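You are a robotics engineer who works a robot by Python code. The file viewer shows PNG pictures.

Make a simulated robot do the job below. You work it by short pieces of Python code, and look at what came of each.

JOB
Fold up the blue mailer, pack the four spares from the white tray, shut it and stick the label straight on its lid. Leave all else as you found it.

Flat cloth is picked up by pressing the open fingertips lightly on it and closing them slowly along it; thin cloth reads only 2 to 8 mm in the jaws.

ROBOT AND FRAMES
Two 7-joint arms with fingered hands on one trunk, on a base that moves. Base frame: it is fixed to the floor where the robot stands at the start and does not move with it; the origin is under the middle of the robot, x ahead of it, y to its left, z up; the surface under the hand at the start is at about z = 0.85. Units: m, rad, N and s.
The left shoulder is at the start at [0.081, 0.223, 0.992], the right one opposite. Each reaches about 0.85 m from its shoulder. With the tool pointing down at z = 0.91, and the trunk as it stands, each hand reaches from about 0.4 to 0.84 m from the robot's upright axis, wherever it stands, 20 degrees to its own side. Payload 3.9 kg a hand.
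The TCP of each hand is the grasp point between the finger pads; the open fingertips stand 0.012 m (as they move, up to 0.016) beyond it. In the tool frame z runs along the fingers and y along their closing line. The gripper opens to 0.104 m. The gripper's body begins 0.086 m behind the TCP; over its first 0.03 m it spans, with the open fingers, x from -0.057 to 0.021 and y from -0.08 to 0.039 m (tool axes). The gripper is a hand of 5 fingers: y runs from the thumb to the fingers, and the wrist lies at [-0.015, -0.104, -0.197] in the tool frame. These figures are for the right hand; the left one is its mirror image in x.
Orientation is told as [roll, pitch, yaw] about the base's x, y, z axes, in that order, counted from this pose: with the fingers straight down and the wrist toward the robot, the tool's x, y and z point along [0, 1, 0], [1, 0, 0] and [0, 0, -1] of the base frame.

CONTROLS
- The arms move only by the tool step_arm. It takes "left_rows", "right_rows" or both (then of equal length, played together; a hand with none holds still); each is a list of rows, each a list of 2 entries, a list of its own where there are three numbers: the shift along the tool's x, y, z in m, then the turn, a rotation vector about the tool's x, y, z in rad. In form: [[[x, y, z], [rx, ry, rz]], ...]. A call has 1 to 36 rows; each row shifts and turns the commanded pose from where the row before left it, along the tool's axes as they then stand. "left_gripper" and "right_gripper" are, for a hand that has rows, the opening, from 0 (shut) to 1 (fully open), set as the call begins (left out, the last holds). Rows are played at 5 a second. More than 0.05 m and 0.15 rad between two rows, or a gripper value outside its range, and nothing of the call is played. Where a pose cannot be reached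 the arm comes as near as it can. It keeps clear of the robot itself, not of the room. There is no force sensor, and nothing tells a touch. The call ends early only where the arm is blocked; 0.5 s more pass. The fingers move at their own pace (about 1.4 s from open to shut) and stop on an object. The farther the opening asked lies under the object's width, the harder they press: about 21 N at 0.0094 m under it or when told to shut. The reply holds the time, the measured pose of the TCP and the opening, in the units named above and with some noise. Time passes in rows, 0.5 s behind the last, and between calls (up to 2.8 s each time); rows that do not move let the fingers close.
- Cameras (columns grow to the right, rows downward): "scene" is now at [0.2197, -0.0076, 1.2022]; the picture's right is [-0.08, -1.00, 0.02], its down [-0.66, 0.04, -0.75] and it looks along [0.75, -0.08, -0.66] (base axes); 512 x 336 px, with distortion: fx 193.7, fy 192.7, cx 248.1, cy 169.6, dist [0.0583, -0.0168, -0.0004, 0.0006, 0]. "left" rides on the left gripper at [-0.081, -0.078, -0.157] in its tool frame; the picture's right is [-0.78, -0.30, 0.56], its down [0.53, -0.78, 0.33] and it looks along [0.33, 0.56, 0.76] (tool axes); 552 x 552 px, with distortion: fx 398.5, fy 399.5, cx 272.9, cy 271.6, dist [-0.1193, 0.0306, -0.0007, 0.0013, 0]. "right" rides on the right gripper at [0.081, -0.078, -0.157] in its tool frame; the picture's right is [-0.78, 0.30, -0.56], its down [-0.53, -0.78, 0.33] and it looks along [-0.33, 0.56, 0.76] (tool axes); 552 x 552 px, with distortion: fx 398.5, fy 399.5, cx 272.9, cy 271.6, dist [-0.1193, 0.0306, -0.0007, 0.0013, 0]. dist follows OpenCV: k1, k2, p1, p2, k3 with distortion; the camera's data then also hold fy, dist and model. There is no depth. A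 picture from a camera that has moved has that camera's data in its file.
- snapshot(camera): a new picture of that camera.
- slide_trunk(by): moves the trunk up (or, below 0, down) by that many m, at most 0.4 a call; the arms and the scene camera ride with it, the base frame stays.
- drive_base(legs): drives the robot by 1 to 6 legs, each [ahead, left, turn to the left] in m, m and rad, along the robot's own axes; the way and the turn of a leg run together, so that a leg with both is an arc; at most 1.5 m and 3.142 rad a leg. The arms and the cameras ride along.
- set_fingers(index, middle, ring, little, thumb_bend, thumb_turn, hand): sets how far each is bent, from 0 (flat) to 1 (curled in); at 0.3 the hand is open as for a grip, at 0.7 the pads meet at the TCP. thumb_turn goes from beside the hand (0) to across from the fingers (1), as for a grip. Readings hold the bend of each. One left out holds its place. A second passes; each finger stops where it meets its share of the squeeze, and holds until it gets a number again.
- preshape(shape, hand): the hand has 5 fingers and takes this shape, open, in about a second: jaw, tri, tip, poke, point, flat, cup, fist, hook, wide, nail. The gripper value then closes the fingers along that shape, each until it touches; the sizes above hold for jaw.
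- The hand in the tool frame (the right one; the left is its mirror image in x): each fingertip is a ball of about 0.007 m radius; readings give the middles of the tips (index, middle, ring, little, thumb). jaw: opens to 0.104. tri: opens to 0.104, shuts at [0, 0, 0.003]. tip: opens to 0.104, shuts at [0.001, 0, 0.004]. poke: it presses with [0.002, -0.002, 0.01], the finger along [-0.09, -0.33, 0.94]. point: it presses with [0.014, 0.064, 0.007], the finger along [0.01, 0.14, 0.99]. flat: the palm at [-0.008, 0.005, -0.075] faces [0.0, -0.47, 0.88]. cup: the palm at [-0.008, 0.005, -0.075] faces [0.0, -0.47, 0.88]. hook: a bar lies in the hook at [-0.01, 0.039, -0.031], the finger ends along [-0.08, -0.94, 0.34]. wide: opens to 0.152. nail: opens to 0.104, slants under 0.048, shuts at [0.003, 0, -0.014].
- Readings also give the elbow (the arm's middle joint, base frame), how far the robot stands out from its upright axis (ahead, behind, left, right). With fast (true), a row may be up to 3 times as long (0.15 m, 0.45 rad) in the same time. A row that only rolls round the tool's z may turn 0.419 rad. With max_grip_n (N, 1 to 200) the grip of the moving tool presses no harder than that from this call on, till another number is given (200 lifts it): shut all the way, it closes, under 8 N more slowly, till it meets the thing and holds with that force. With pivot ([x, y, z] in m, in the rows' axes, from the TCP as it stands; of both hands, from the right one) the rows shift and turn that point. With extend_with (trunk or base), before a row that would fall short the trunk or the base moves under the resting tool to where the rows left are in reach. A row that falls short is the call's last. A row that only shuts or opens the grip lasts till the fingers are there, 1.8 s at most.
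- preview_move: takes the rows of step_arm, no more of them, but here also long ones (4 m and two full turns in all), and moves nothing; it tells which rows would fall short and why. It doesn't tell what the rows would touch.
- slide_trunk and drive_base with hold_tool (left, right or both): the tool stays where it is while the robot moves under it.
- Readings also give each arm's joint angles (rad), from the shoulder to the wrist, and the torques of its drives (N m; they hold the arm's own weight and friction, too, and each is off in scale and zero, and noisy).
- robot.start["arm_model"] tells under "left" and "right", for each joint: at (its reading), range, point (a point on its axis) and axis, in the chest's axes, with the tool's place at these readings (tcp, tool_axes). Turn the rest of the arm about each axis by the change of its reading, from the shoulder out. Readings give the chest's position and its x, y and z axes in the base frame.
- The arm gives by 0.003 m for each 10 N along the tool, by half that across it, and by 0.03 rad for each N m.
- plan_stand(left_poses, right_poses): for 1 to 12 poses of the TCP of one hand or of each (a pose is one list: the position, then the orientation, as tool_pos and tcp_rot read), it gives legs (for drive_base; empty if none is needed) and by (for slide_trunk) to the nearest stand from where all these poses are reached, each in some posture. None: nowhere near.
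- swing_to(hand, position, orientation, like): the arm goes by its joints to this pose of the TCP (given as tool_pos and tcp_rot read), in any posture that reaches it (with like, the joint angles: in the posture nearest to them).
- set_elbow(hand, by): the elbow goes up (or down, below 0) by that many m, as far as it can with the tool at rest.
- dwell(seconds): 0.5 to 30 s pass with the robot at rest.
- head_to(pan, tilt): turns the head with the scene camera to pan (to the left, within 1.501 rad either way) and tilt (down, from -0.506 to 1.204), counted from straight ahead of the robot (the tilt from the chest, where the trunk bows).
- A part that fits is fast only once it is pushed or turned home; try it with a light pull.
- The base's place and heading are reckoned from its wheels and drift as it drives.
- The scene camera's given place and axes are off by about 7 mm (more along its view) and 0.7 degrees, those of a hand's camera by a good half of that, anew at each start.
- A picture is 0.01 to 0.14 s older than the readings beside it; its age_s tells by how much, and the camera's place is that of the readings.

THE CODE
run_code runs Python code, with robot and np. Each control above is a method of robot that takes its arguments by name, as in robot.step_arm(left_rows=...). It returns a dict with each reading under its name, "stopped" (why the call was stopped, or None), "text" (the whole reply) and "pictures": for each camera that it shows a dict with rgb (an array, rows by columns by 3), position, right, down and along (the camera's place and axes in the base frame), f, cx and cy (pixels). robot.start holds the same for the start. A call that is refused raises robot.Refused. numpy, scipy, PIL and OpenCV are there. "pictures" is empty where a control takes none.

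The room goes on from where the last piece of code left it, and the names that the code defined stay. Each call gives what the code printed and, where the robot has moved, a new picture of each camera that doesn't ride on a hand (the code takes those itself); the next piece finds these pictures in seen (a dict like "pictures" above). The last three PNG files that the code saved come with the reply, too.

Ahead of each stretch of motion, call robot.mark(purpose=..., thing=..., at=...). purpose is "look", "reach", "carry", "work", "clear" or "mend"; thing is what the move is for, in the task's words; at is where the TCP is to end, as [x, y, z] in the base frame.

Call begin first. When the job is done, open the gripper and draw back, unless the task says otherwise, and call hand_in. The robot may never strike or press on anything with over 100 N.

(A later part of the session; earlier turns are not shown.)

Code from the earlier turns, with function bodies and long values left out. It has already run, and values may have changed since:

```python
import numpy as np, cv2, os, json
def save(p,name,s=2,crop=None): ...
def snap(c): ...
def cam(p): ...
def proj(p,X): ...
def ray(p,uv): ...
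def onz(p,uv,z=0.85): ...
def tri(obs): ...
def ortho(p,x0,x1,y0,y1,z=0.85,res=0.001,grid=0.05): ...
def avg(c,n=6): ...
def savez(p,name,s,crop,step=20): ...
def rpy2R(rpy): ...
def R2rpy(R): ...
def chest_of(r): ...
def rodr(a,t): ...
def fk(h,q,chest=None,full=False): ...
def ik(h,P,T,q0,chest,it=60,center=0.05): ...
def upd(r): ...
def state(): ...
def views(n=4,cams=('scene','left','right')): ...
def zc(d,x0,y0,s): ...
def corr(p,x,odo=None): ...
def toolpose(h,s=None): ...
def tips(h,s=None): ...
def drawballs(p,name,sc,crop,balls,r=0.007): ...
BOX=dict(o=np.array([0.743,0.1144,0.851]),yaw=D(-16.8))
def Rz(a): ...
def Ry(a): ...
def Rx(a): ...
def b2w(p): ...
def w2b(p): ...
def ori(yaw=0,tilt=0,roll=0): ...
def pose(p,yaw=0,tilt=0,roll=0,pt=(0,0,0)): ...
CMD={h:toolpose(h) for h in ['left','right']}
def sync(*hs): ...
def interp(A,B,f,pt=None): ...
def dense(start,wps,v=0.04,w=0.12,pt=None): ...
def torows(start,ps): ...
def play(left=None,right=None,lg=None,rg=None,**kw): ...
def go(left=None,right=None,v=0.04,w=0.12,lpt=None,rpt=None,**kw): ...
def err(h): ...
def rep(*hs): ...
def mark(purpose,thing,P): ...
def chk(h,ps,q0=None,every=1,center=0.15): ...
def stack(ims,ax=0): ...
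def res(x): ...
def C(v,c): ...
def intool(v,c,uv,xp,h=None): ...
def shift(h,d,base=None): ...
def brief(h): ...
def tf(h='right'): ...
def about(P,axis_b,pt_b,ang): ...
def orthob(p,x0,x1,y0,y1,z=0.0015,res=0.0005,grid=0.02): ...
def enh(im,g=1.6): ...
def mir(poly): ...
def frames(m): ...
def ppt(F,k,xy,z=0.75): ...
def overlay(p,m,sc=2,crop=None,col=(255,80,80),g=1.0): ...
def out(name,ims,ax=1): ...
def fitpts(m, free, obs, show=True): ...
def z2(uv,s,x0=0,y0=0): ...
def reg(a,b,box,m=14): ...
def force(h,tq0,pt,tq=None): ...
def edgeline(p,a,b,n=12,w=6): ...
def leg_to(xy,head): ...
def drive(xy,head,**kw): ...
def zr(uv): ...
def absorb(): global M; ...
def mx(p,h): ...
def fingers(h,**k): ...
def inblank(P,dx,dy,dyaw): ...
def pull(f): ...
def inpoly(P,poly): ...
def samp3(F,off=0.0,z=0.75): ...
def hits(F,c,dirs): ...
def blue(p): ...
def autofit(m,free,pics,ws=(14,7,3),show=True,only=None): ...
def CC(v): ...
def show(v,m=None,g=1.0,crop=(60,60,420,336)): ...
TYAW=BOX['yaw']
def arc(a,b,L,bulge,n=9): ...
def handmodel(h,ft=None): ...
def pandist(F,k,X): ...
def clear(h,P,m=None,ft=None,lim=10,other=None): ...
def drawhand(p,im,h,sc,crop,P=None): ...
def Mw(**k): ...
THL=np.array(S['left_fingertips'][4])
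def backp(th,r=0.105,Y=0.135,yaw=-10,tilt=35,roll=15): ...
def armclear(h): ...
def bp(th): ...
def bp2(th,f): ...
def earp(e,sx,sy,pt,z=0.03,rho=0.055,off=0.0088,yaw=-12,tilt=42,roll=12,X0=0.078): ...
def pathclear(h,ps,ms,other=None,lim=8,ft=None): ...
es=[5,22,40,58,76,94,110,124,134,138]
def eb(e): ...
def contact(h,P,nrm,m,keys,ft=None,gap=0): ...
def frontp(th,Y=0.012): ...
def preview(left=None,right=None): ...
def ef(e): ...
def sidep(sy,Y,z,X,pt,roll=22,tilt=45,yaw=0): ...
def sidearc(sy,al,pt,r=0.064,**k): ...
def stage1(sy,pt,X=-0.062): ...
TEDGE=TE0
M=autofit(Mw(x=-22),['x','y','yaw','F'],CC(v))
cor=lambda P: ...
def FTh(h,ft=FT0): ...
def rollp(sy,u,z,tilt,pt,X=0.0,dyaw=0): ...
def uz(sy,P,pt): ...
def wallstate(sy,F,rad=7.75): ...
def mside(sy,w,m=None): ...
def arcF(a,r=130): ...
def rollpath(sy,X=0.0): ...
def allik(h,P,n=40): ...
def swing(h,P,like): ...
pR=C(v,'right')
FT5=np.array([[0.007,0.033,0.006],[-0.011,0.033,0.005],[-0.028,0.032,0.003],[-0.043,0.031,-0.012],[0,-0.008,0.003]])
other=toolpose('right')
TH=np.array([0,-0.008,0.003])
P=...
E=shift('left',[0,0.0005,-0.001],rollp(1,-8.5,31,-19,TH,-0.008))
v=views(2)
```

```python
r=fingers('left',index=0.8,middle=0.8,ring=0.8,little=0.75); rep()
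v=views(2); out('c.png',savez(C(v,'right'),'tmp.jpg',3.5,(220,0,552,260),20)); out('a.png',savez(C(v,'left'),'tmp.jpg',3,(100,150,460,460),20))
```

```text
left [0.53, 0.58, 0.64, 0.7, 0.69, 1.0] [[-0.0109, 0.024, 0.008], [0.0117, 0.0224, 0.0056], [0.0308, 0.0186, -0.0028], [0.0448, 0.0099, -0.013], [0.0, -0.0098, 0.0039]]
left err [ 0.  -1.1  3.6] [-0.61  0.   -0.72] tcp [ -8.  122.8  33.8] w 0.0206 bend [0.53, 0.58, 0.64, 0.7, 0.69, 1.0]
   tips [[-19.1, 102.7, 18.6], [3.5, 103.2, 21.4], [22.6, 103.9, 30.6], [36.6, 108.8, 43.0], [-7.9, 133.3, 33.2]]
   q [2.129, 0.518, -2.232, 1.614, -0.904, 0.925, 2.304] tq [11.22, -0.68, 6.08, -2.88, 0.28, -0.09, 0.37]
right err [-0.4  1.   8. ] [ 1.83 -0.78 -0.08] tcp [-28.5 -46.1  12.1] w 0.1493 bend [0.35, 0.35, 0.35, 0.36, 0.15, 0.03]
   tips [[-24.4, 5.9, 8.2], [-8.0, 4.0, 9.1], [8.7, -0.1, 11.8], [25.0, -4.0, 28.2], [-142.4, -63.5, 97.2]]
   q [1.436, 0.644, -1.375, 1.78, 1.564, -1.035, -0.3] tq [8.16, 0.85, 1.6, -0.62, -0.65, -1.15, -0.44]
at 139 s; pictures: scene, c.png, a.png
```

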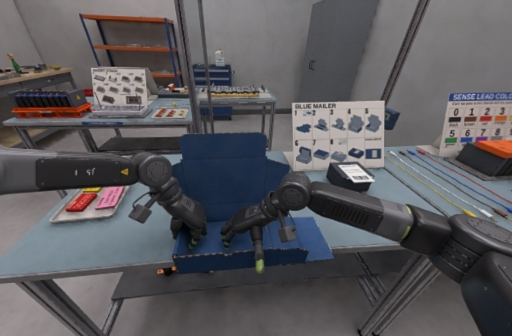

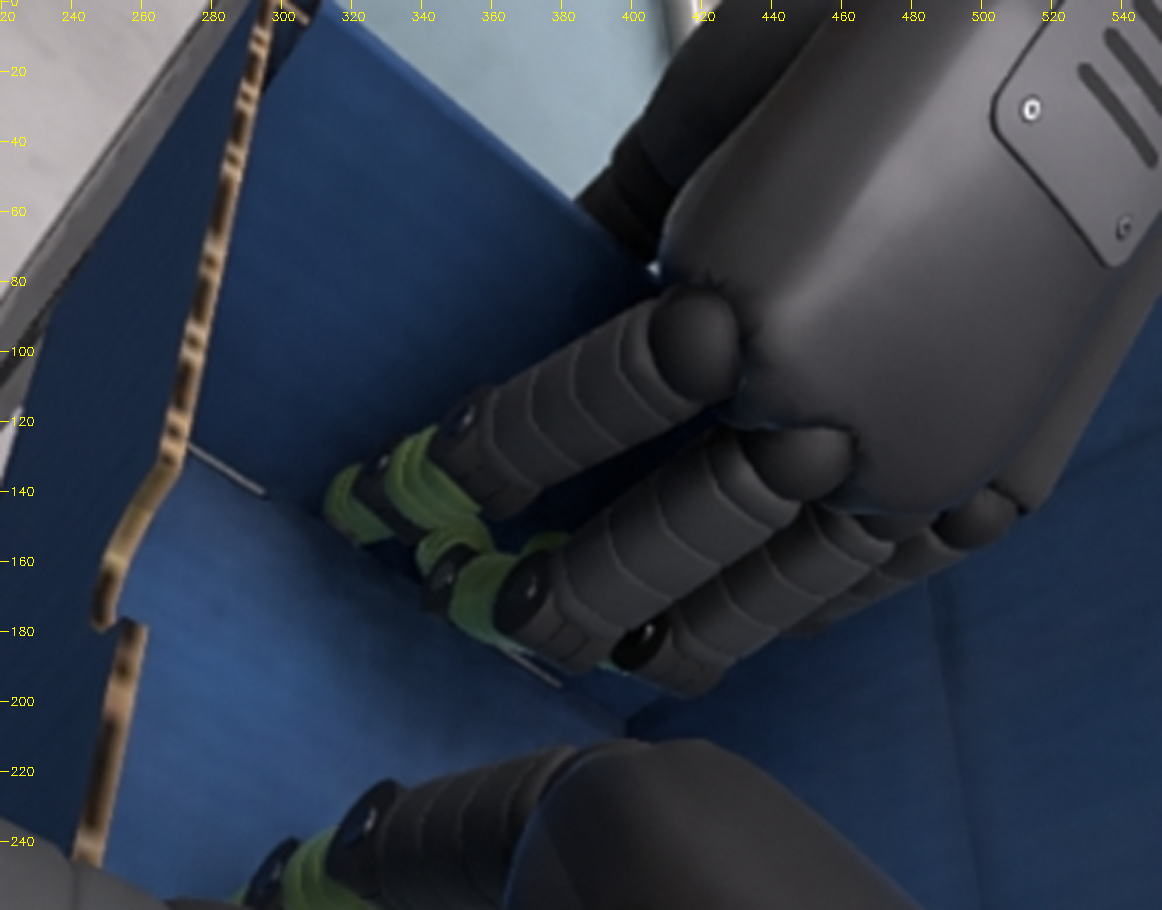

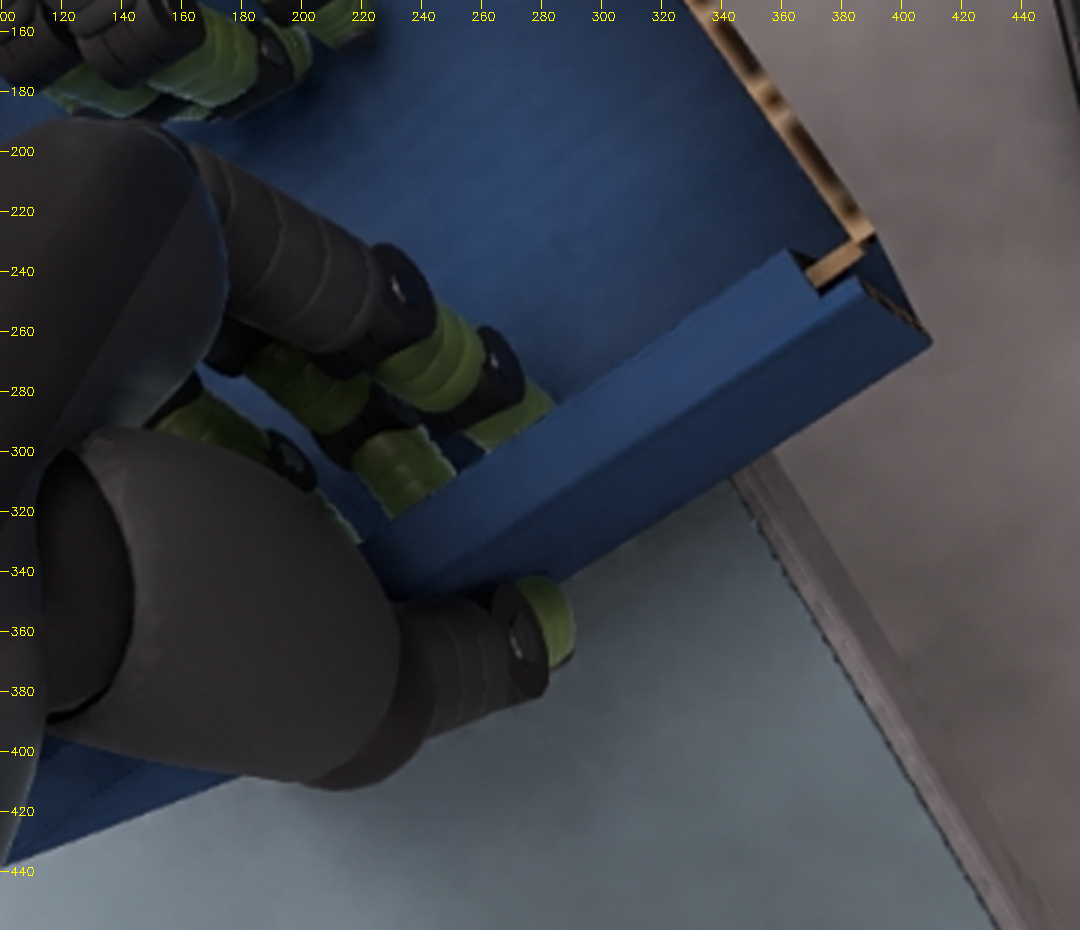

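```python
r=fingers('left',index=0.92,middle=0.92,ring=0.92,little=0.8); rep()
v=views(2); out('c.png',savez(C(v,'right'),'tmp.jpg',3.5,(220,0,552,260),20)); out('a.png',savez(C(v,'left'),'tmp.jpg',3,(100,150,460,460),20))
```

```text
left [0.64, 0.63, 0.71, 0.73, 0.7, 1.0] [[-0.0075, 0.0137, 0.0049], [0.0113, 0.0152, 0.0045], [0.0287, 0.01, -0.0071], [0.0395, 0.005, -0.0157], [0.0, -0.0079, 0.0031]]
left err [-0.3 -1.3  0.5] [-0.09  0.11 -0.51] tcp [ -8.3 122.6  30.7] w 0.0079 bend [0.64, 0.63, 0.71, 0.73, 0.7, 1.0]
   tips [[-16.0, 111.3, 21.6], [2.8, 109.6, 21.5], [20.3, 110.6, 34.1], [31.1, 112.5, 43.9], [-8.3, 131.1, 30.3]]
   q [2.129, 0.515, -2.238, 1.616, -0.906, 0.925, 2.307] tq [12.54, -0.76, 7.29, -2.77, 0.51, -0.14, 0.37]
right err [-0.5  1.1  7.8] [ 1.61 -0.68 -0.2 ] tcp [-28.5 -46.   11.9] w 0.1498 bend [0.35, 0.35, 0.35, 0.36, 0.15, 0.03]
   tips [[-23.0, 6.7, 7.0], [-7.9, 4.6, 8.1], [8.7, -0.0, 11.4], [25.1, -4.0, 27.7], [-142.3, -62.9, 97.3]]
   q [1.436, 0.642, -1.375, 1.782, 1.564, -1.037, -0.298] tq [8.95, 0.82, 2.11, -1.62, -0.83, -1.11, -0.27]
at 140 s; pictures: scene, c.png, a.png
```

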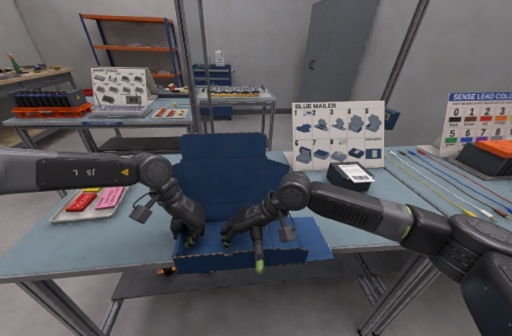

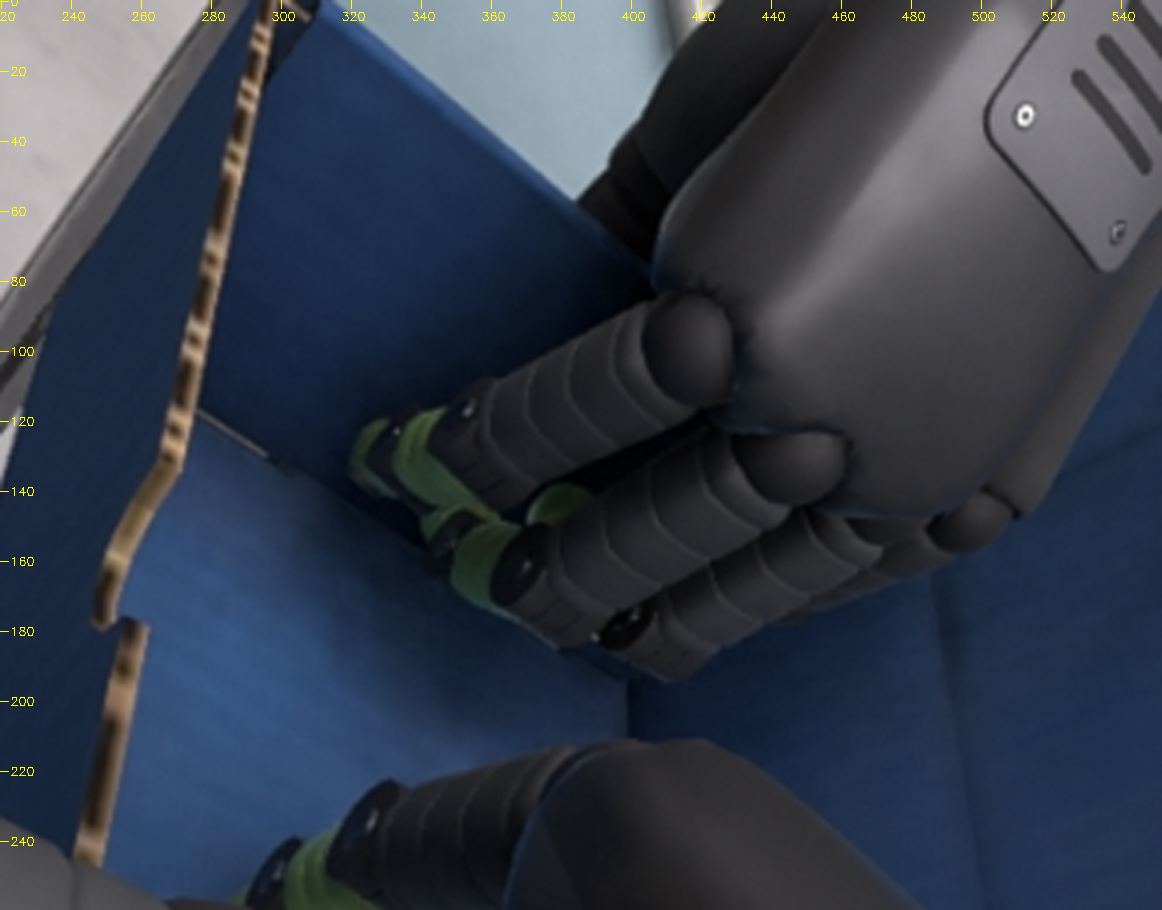

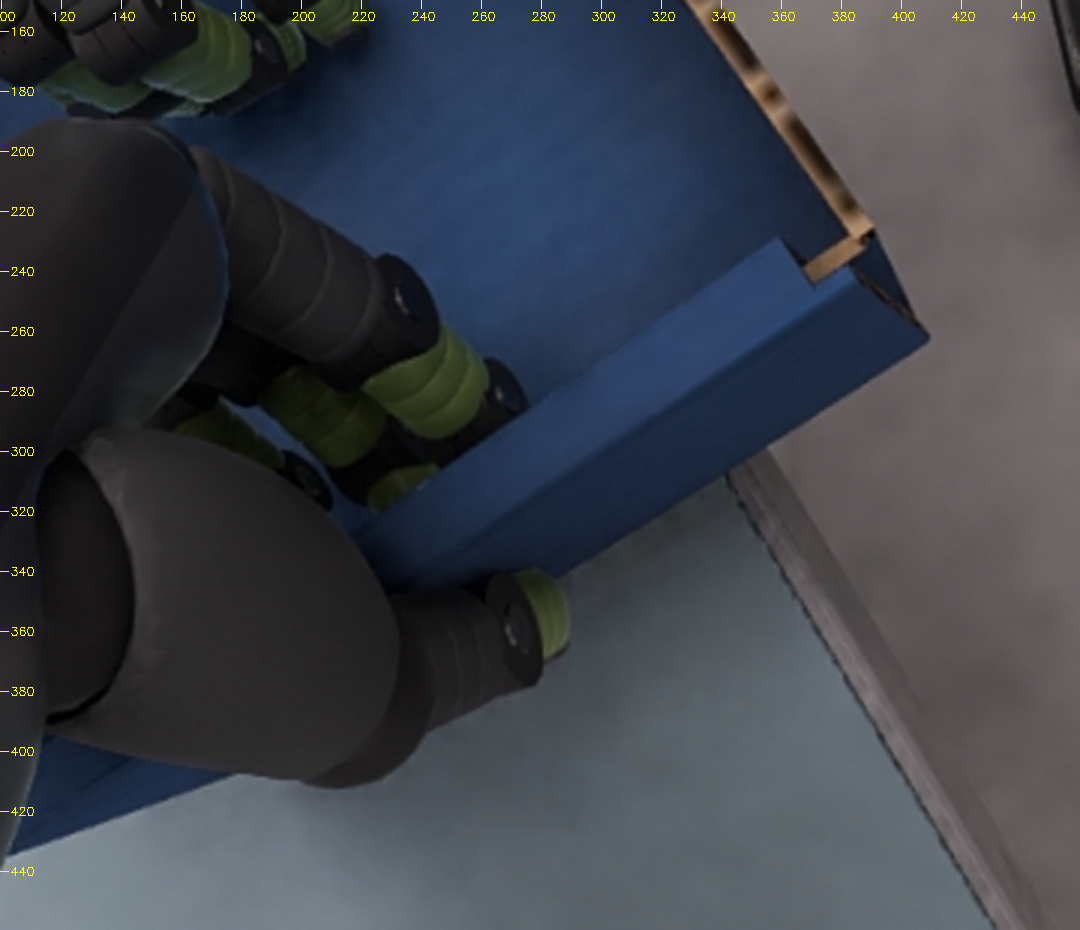

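```python
mark('clear','mailer left side wall',CMD['left'])
r=fingers('left',index=0.35,middle=0.35,ring=0.35,little=0.35); rep('left')
M.update(oL=90,sL=90,iL=90)
v=views(3); out('c.png',savez(C(v,'right'),'tmp.jpg',3.5,(220,0,552,260),20)); show(v)
```

```text
left [0.36, 0.39, 0.41, 0.46, 0.7, 1.0] [[-0.0099, 0.0504, 0.0046], [0.0121, 0.046, 0.0049], [0.0265, 0.0468, -0.003], [0.0386, 0.042, -0.014], [-0.001, -0.0062, 0.0024]]
left err [0.7 2.3 0.2] [ 0.08 -0.11  0.1 ] tcp [ -7.3 126.2  30.4] w 0.0415 bend [0.36, 0.39, 0.41, 0.46, 0.7, 1.0]
   tips [[-17.1, 80.1, 9.6], [4.9, 84.4, 10.8], [19.3, 81.1, 18.0], [31.4, 82.0, 30.0], [-8.3, 132.9, 30.2]]
   q [2.133, 0.517, -2.244, 1.618, -0.913, 0.922, 2.32] tq [11.69, -2.69, 9.44, -1.33, 1.24, -0.8, 0.13]
at 142 s; pictures: scene, c.png, a.png, b.png
```

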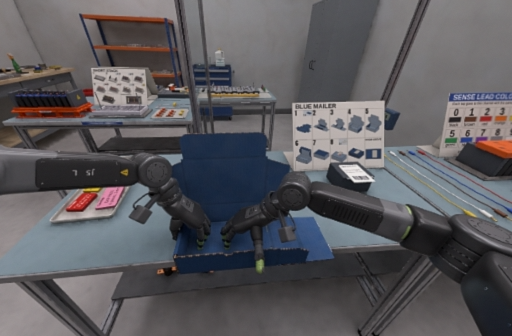

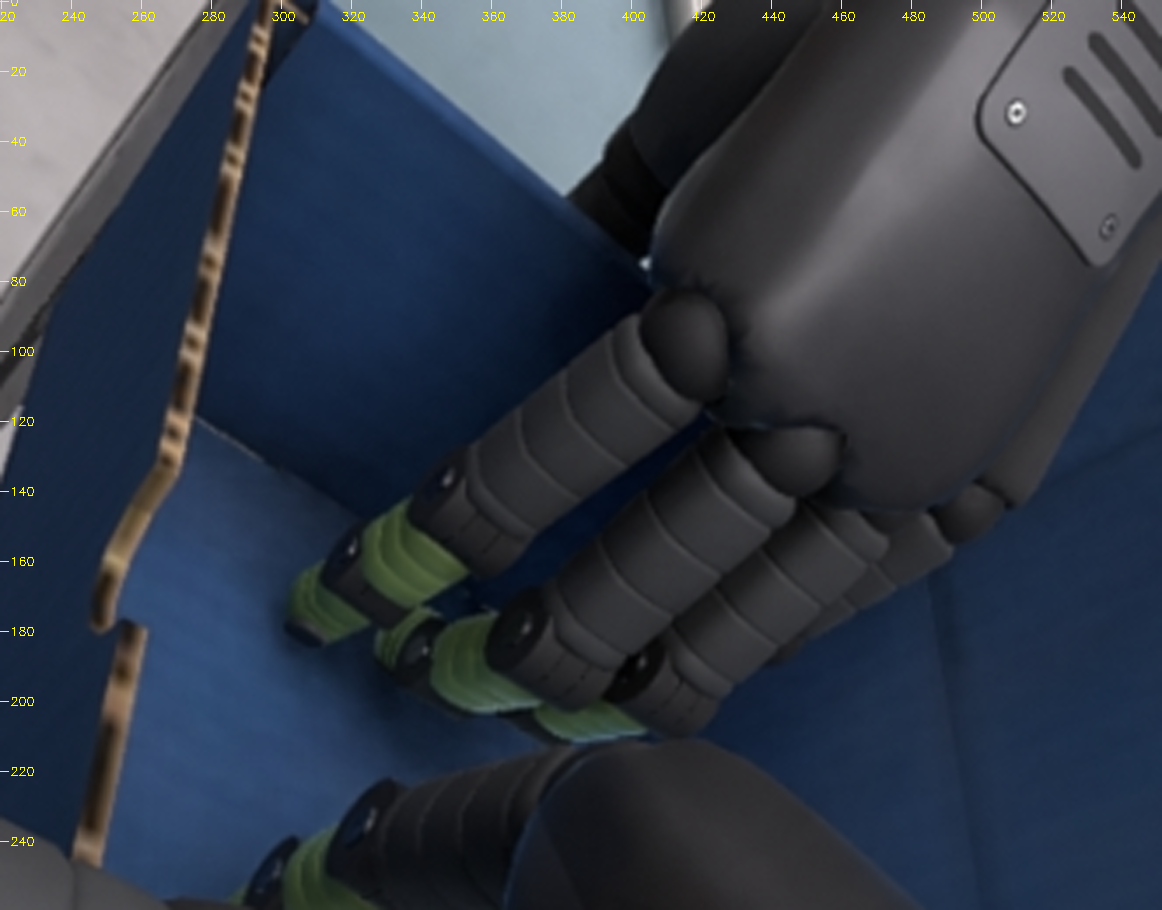

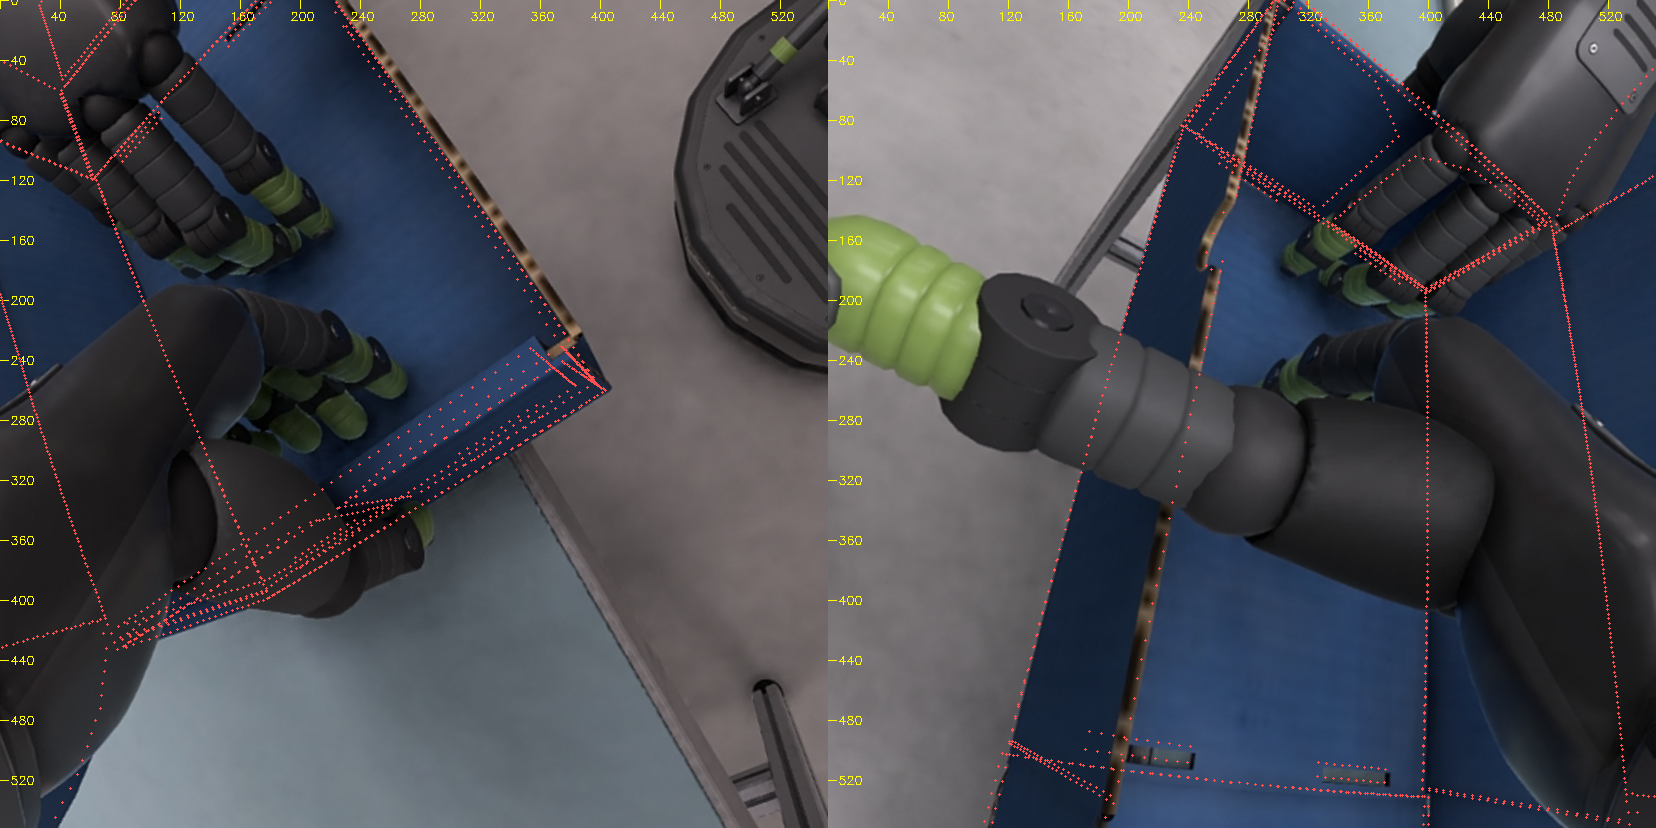

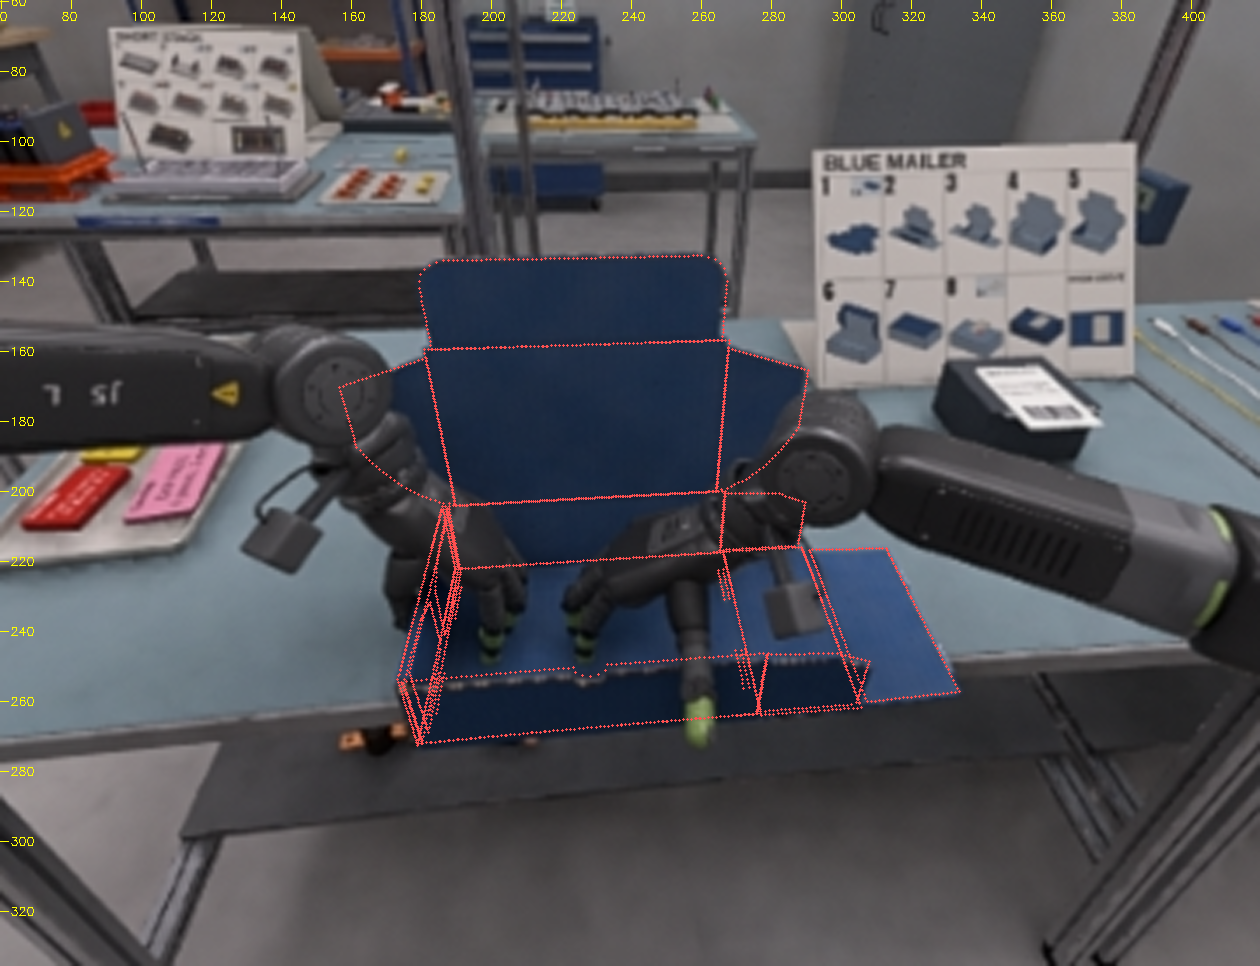

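```python
M['F']=86
THR=mx(THL,'left'); print(THR,THL)
FTL=np.array([[-0.0065,0.0533,0.0037],[0.0109,0.0531,0.0042],[0.0275,0.0525,0.0004],[0.044,0.052,-0.016],[0,-0.008,0.003]]); MIDL=FTL[1]
for yw in (-90,-80,-70):
    H=pose([-0.003,0.0,0.001],yw,-5,0,pt=MIDL); print(yw,clear('left',H,M,FTL,lim=14)); chk('left',[H],center=0.03)
p=C(v,'scene')
out('c.png',savez(p,'tmp.jpg',9,(310,145,400,210),10))
```

```text
[ 0.1079 -0.0399 -0.0853] [-0.1079 -0.0399 -0.0853]
-90 {'middletip:base': -7, 'indextip:base': -6, 'middletip:table': -5, 'indextip:table': -5, 'ringtip:base': -3, 'thumbtip:base': -2, 'ringtip:table': -1, 'thumbtip:table': 0, 'middle:base': 4, 'index:base': 5, 'index:table': 6, 'middle:table': 6, 'thumb:base': 7, 'ring:base': 8, 'thumb:table': 8, 'ring:table': 10, 'littletip:base': 14}
0 [ 1.95  0.52 -2.09  1.61 -0.89  0.77  2.29] e 0.0000 m 0.48 elbow [-0.17  0.36  0.32] wrist [0.   0.14 0.22]
-80 {'middletip:base': -7, 'indextip:base': -6, 'middletip:table': -5, 'indextip:table': -5, 'ringtip:base': -3, 'thumbtip:base': -2, 'ringtip:table': -1, 'thumbtip:table': 0, 'middle:base': 4, 'index:base': 5, 'index:table': 6, 'middle:table': 6, 'thumb:base': 7, 'ring:base': 8, 'thumb:table': 8, 'ring:table': 10, 'littletip:base': 14}
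0 [ 2.04  0.52 -2.2   1.72 -0.95  0.61  2.54] e 0.0000 m 0.36 elbow [-0.18  0.36  0.35] wrist [-0.02  0.14  0.22]
-70 {'middletip:base': -7, 'indextip:base': -6, 'middletip:table': -5, 'indextip:table': -5, 'ringtip:base': -3, 'thumbtip:base': -2, 'ringtip:table': -1, 'thumbtip:table': 0, 'middle:base': 4, 'index:base': 5, 'index:table': 6, 'middle:table': 6, 'thumb:base': 7, 'ring:base': 8, 'thumb:table': 8, 'ring:table': 10, 'littletip:base': 14}
0 [ 2.17  0.45 -2.36  1.82 -0.99  0.42  2.82] e 0.0000 m 0.19 elbow [-0.19  0.34  0.38] wrist [-0.05  0.13  0.22]
at 142 s; pictures: c.png
```

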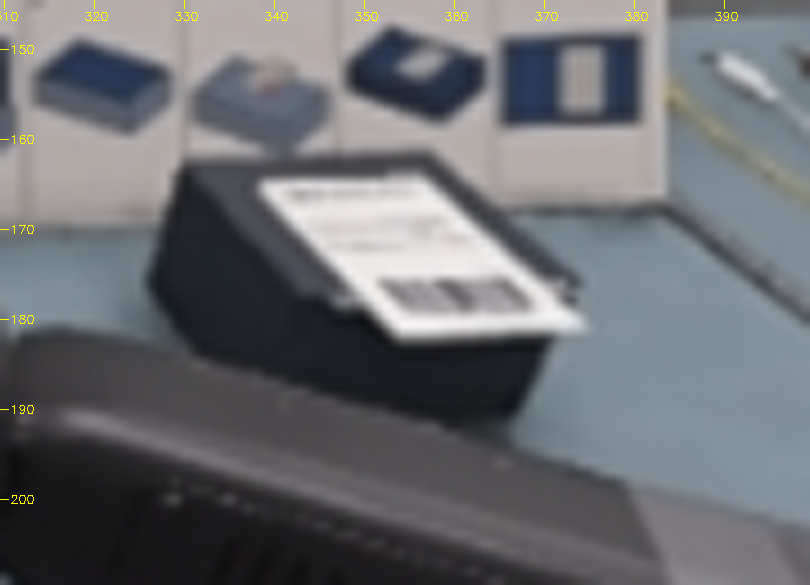

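```python
tz=BOX['o'][2]
print('disp bottom',[np.round(w2b(onz(p,np.array(u,float),tz)),3) for u in ((326.3,176),(366,191.5))])
for h_ in (0.06,0.07,0.08): print(h_,[np.round(w2b(onz(p,np.array(u,float),tz+h_))[:2],3).tolist() for u in ((330,162.5),(357,161.5),(374,176),(343.5,177.5),(353,182),(374.5,181))])
print('es',es)
# right hand path
yawR=lambda e: 12+12*min(1,e/138)
E0=earp(-3,1,-1,THR,z=0.031,yaw=12,tilt=41,roll=-12)
Rw=[shift('right',[0,-0.01,0.035]),pose([-0.02,-0.14,0.075],62,6,0),pose([0.045,-0.235,0.085],38,22,-5),pose([0.075,-0.225,0.065],18,37,-10,pt=THR),pose([0.094,-0.213,0.036],12,41,-12,pt=THR),pose([0.096,-0.19,0.031],12,41,-12,pt=THR),E0]
Rd=dense(CMD['right'],Rw,0.035,0.12)
Lw=[shift('left',[0,0.004,0.012]),rollp(1,-14,75,-12,TH,-0.007),rollp(1,-10,98,-9,TH,-0.006),rollp(1,25,104,-8,TH,-0.005),pose([-0.003,0.002,0.075],-90,-8,0,pt=MIDL),pose([-0.003,0.0,0.02],-90,-8,0,pt=MIDL),(*pose([-0.003,0.0,0.0],-90,-8,0,pt=MIDL),0.008)]
Ld=dense(CMD['left'],Lw,0.02,0.08)
print(len(Rd),len(Ld))
print('R',pathclear('right',Rd,M,lim=14))
n=max(len(Rd),len(Ld)); Rd2=Rd+[Rd[-1]]*(n-len(Rd))
print('L',pathclear('left',Ld,M,other={i:Rd2[i] for i in range(n)},lim=10,ft=FTL))
q=chk('right',Rd,every=3,center=0.05)
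for e in (0,30,60,90,115,138):
    P=earp(e,1,-1,THR,z=0.031,yaw=yawR(e),tilt=41,roll=-12); print(e,np.round(w2b(P[0]+P[1]@np.array([-0.044,0.052,-0.016])),3),clear('right',P,Mw(eBR=e),lim=12,other=[Ld[-1],FTL]))
chk('right',[earp(e,1,-1,THR,z=0.031,yaw=yawR(e),tilt=41,roll=-12) for e in (0,45,90,138)],q,center=0.05)
```

```text
disp bottom [array([ 0.299, -0.427,  0.   ]), array([ 0.186, -0.534,  0.   ])]
0.06 [[0.314, -0.435], [0.313, -0.553], [0.204, -0.555], [0.203, -0.436], [0.173, -0.455], [0.173, -0.536]]
0.07 [[0.298, -0.425], [0.297, -0.54], [0.191, -0.542], [0.189, -0.426], [0.16, -0.445], [0.161, -0.524]]
0.08 [[0.282, -0.415], [0.281, -0.528], [0.177, -0.53], [0.176, -0.416], [0.147, -0.435], [0.148, -0.512]]
es [5, 22, 40, 58, 76, 94, 110, 124, 134, 138]
19 16
R {'thumbtip:eBR': (1, 18), 'thumb:eBR': (2, 18), 'little:dR': (7, 6), 'indextip:base': (8, 0), 'littletip:dR': (8, 6), 'middletip:base': (9, 0), 'middletip:table': (10, 0), 'indextip:table': (10, 0), 'ring:dR': (10, 7), 'ringtip:base': (12, 0), 'ringtip:table': (13, 0)}
L {'middletip:base': (-6, 15), 'indextip:base': (-6, 15), 'middletip:table': (-6, 15), 'indextip:table': (-6, 15), 'ringtip:base': (-4, 15), 'ringtip:table': (-2, 15), 'thumbtip:base': (1, 15), 'thumbtip:table': (2, 15), 'middle:base': (3, 15), 'index:base': (3, 15), 'thumbtip:oL': (5, 0), 'index:table': (5, 15), 'middle:table': (5, 15), 'thumbtip:sL': (6, 2), 'thumb:oL': (7, 0), 'ring:base': (7, 15), 'thumbtip:eFL': (8, 0), 'ring:table': (8, 15), 'thumb:sL': (9, 0), 'thumb:base': (9, 15), 'other': (47, 0, 'other index-index')}
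0 [ 1.45  0.63 -1.36  1.76  1.58 -1.09 -0.3 ] e 0.0000 m 0.75 elbow [-0.19 -0.41  0.19] wrist [-0.03 -0.15  0.22]
3 [ 1.43  0.85 -1.24  1.89  1.58 -1.06 -0.19] e 0.0000 m 0.62 elbow [-0.23 -0.47  0.2 ] wrist [-0.05 -0.22  0.25]
6 [ 1.34  1.06 -1.15  1.97  1.46 -0.89 -0.06] e 0.0000 m 0.55 elbow [-0.29 -0.51  0.2 ] wrist [-0.08 -0.3   0.25]
9 [ 1.23  1.18 -1.1   1.98  1.21 -0.67  0.18] e 0.0000 m 0.53 elbow [-0.32 -0.53  0.2 ] wrist [-0.09 -0.34  0.23]
12 [ 1.07  1.08 -1.02  1.77  0.74 -0.51  0.47] e 0.0000 m 0.74 elbow [-0.31 -0.51  0.16] wrist [-0.05 -0.36  0.17]
15 [ 0.84  0.87 -0.78  1.58  0.21 -0.5   0.74] e 0.0000 m 0.93 elbow [-0.3  -0.47  0.1 ] wrist [-0.02 -0.35  0.11]
18 [ 0.74  0.72 -0.68  1.62 -0.04 -0.61  0.81] e 0.0000 m 0.90 elbow [-0.29 -0.44  0.06] wrist [-0.02 -0.3   0.09]
0 [ 0.212 -0.315  0.064] {'thumbtip:eBR': -2, 'thumb:eBR': -1, 'other camera-middle': 164}
30 [ 0.189 -0.306  0.064] {'thumbtip:eBR': -1, 'thumb:eBR': 5, 'other thumbtip-ring': 157}
60 [ 0.172 -0.283  0.064] {'thumbtip:eBR': -1, 'thumb:eBR': 9, 'camera:eFR': 12, 'other thumbtip-ring': 136}
90 [ 0.166 -0.251  0.064] {'thumbtip:eBR': 1, 'camera:eFR': 2, 'thumb:eBR': 10, 'other thumbtip-ring': 108}
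115 [ 0.172 -0.221  0.064] {'thumbtip:eBR': 1, 'wrist:eFR': 4, 'camera:eFR': 5, 'thumb:eBR': 9, 'other thumbtip-ring': 85}
138 [ 0.186 -0.196  0.064] {'wrist:eFR': -1, 'thumbtip:eBR': 2, 'thumb:eBR': 6, 'palm:dR': 7, 'other thumbtip-ring': 67}
0 [ 0.73  0.73 -0.68  1.63 -0.04 -0.61  0.82] e 0.0000 m 0.88 elbow [-0.29 -0.44  0.05] wrist [-0.03 -0.3   0.09]
1 [ 0.66  0.79 -0.67  1.77 -0.03 -0.62  0.83] e 0.0000 m 0.75 elbow [-0.31 -0.46  0.06] wrist [-0.06 -0.3   0.09]
2 [ 0.66  0.76 -0.71  1.83 -0.04 -0.65  0.81] e 0.0000 m 0.68 elbow [-0.31 -0.45  0.05] wrist [-0.07 -0.27  0.09]
3 [ 0.75  0.65 -0.78  1.75 -0.01 -0.63  0.75] e 0.0000 m 0.76 elbow [-0.28 -0.42  0.04] wrist [-0.05 -0.23  0.09]
at 142 s; pictures: none, as the robot has not moved
```

```python
Rw=[shift('right',[0,-0.01,0.035]),pose([-0.025,-0.14,0.075],62,6,0),pose([0.03,-0.245,0.085],38,22,-5),pose([0.072,-0.228,0.065],18,37,-10,pt=THR),pose([0.094,-0.213,0.036],12,41,-12,pt=THR),pose([0.098,-0.185,0.031],12,41,-12,pt=THR)]
Rd=dense(CMD['right'],Rw,0.035,0.12); print(pathclear('right',Rd,M,lim=14))
mark('reach','mailer rear-right ear',Rd[-1])
r=play(left=Ld,right=Rd); rep()
v=views(2); m=autofit(M,['x','y','yaw','F','B'],CC(v)); show(v,m)
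```

```text
{'indextip:base': (8, 0), 'middletip:base': (9, 0), 'thumbtip:eBR': (9, 17), 'middletip:table': (10, 0), 'indextip:table': (10, 0), 'thumb:eBR': (10, 17), 'ringtip:base': (12, 0), 'ringtip:table': (13, 0)}
left err [ 1.7 -3.   7.5] [-1.24 -0.23  0.11] tcp [-12.2  49.   19. ] w 0.0419 bend [0.37, 0.36, 0.35, 0.37, 0.71, 1.0]
   tips [[-17.7, 0.8, 8.3], [-0.1, -1.3, 10.2], [14.9, -3.6, 11.4], [30.5, -3.2, 29.4], [-13.3, 56.2, 17.9]]
   q [2.012, 0.485, -2.145, 1.613, -0.845, 0.759, 2.3] tq [7.17, -1.83, 1.98, -0.41, -0.69, 0.22, -0.14]
right err [-2.1 -7.1 -1.4] [0.62 0.11 1.12] tcp [ 190.2 -298.1    9.7] w 0.1478 bend [0.35, 0.35, 0.35, 0.36, 0.24, 0.01]
   tips [[231.6, -284.6, 41.2], [232.9, -300.9, 43.5], [231.5, -316.4, 47.9], [221.7, -332.3, 61.9], [95.3, -193.4, 33.4]]
   q [0.812, 0.796, -0.794, 1.571, -0.031, -0.536, 0.92] tq [12.14, 0.79, 5.18, 4.69, -0.38, 1.34, -0.01]
{'x': -0.4, 'y': 2.2, 'yaw': 6.1, 'F': -96.4, 'B': 88.7} n [213, 8, 375] med 0.62
at 147 s; pictures: scene, a.png, b.png
```

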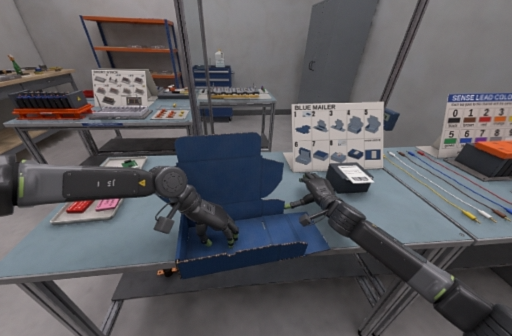

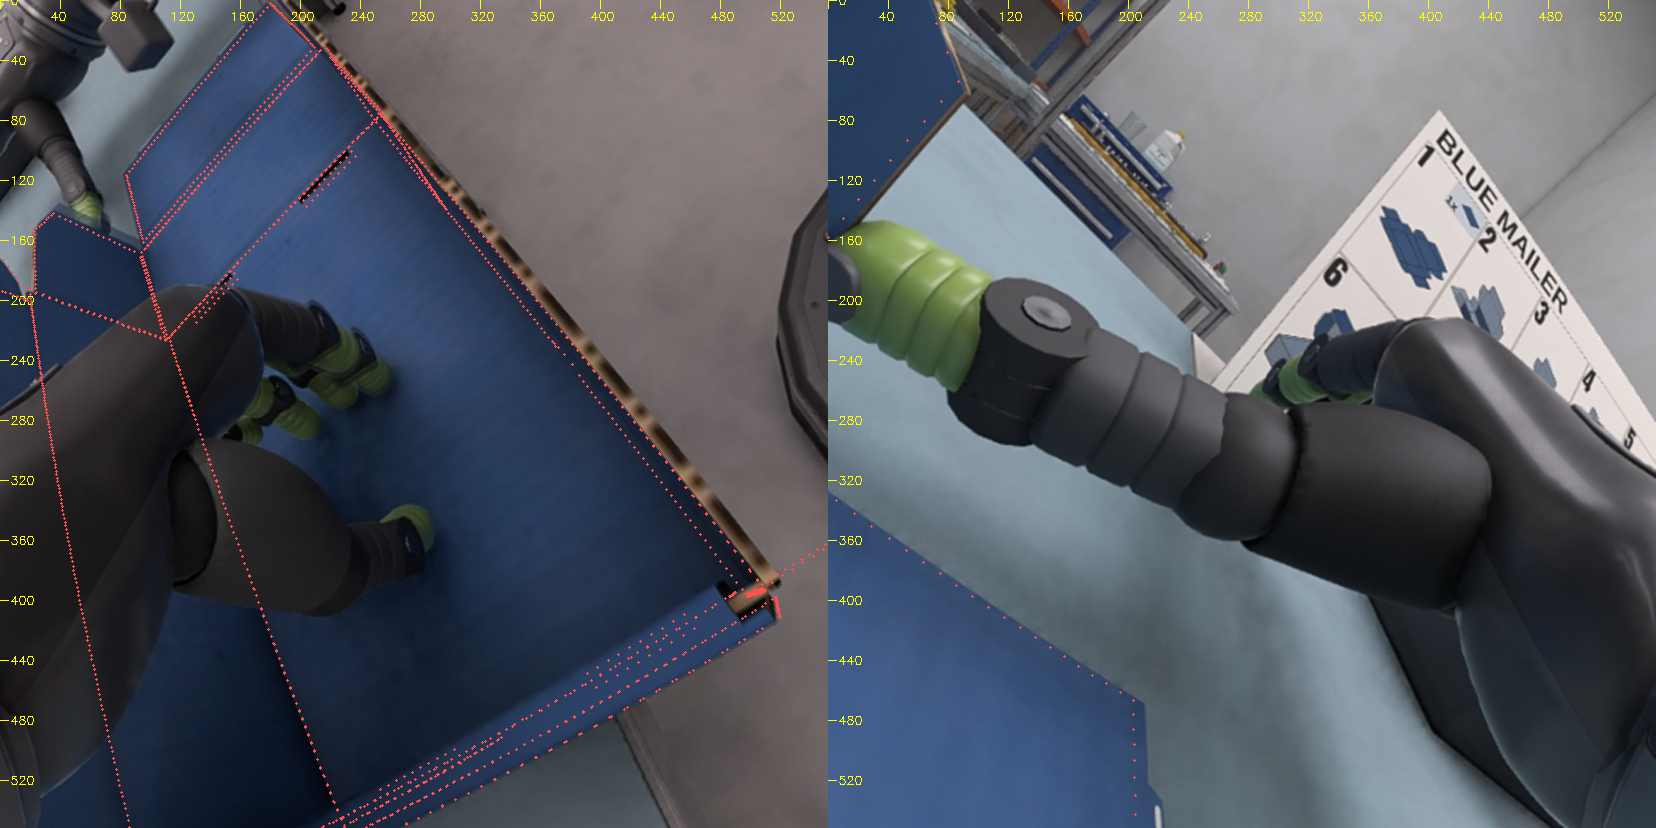

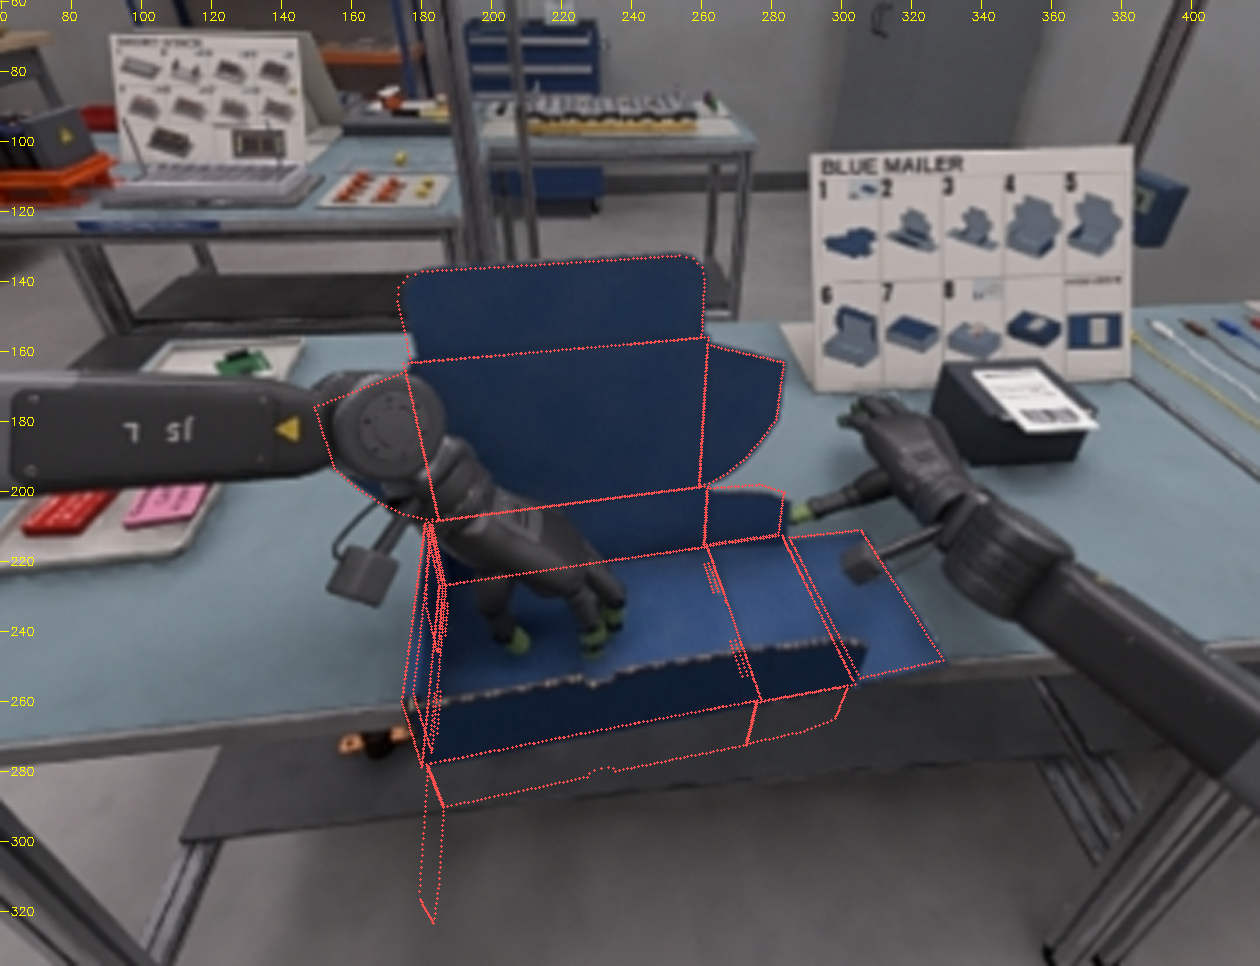

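```python
m=autofit(Mw(yaw=6,y=2),['x','y','yaw'],CC(v),ws=(7,3)); m=autofit(m,['x','y','yaw','F','B','lid','eBR'],CC(v),ws=(4,3)); show(v,m)
print(w2b(TEDGE),np.degrees(TYAW-BOX['yaw']))
print(clear('right',toolpose('right'),m,lim=10))
```

```text
{'x': -0.4, 'y': 1.6, 'yaw': 5.5} n [111, 8, 395] med 0.67
{'x': -0.9, 'y': 1.5, 'yaw': 5.4, 'F': 88.3, 'B': 87.6, 'lid': 2.3, 'eBR': -0.3} n [120, 9, 390] med 0.54
[-0.04127225  0.00192147  0.        ] -0.007648551915155505
{'thumbtip:eBR': 0, 'thumb:eBR': 10}
at 147 s; pictures: a.png, b.png
```

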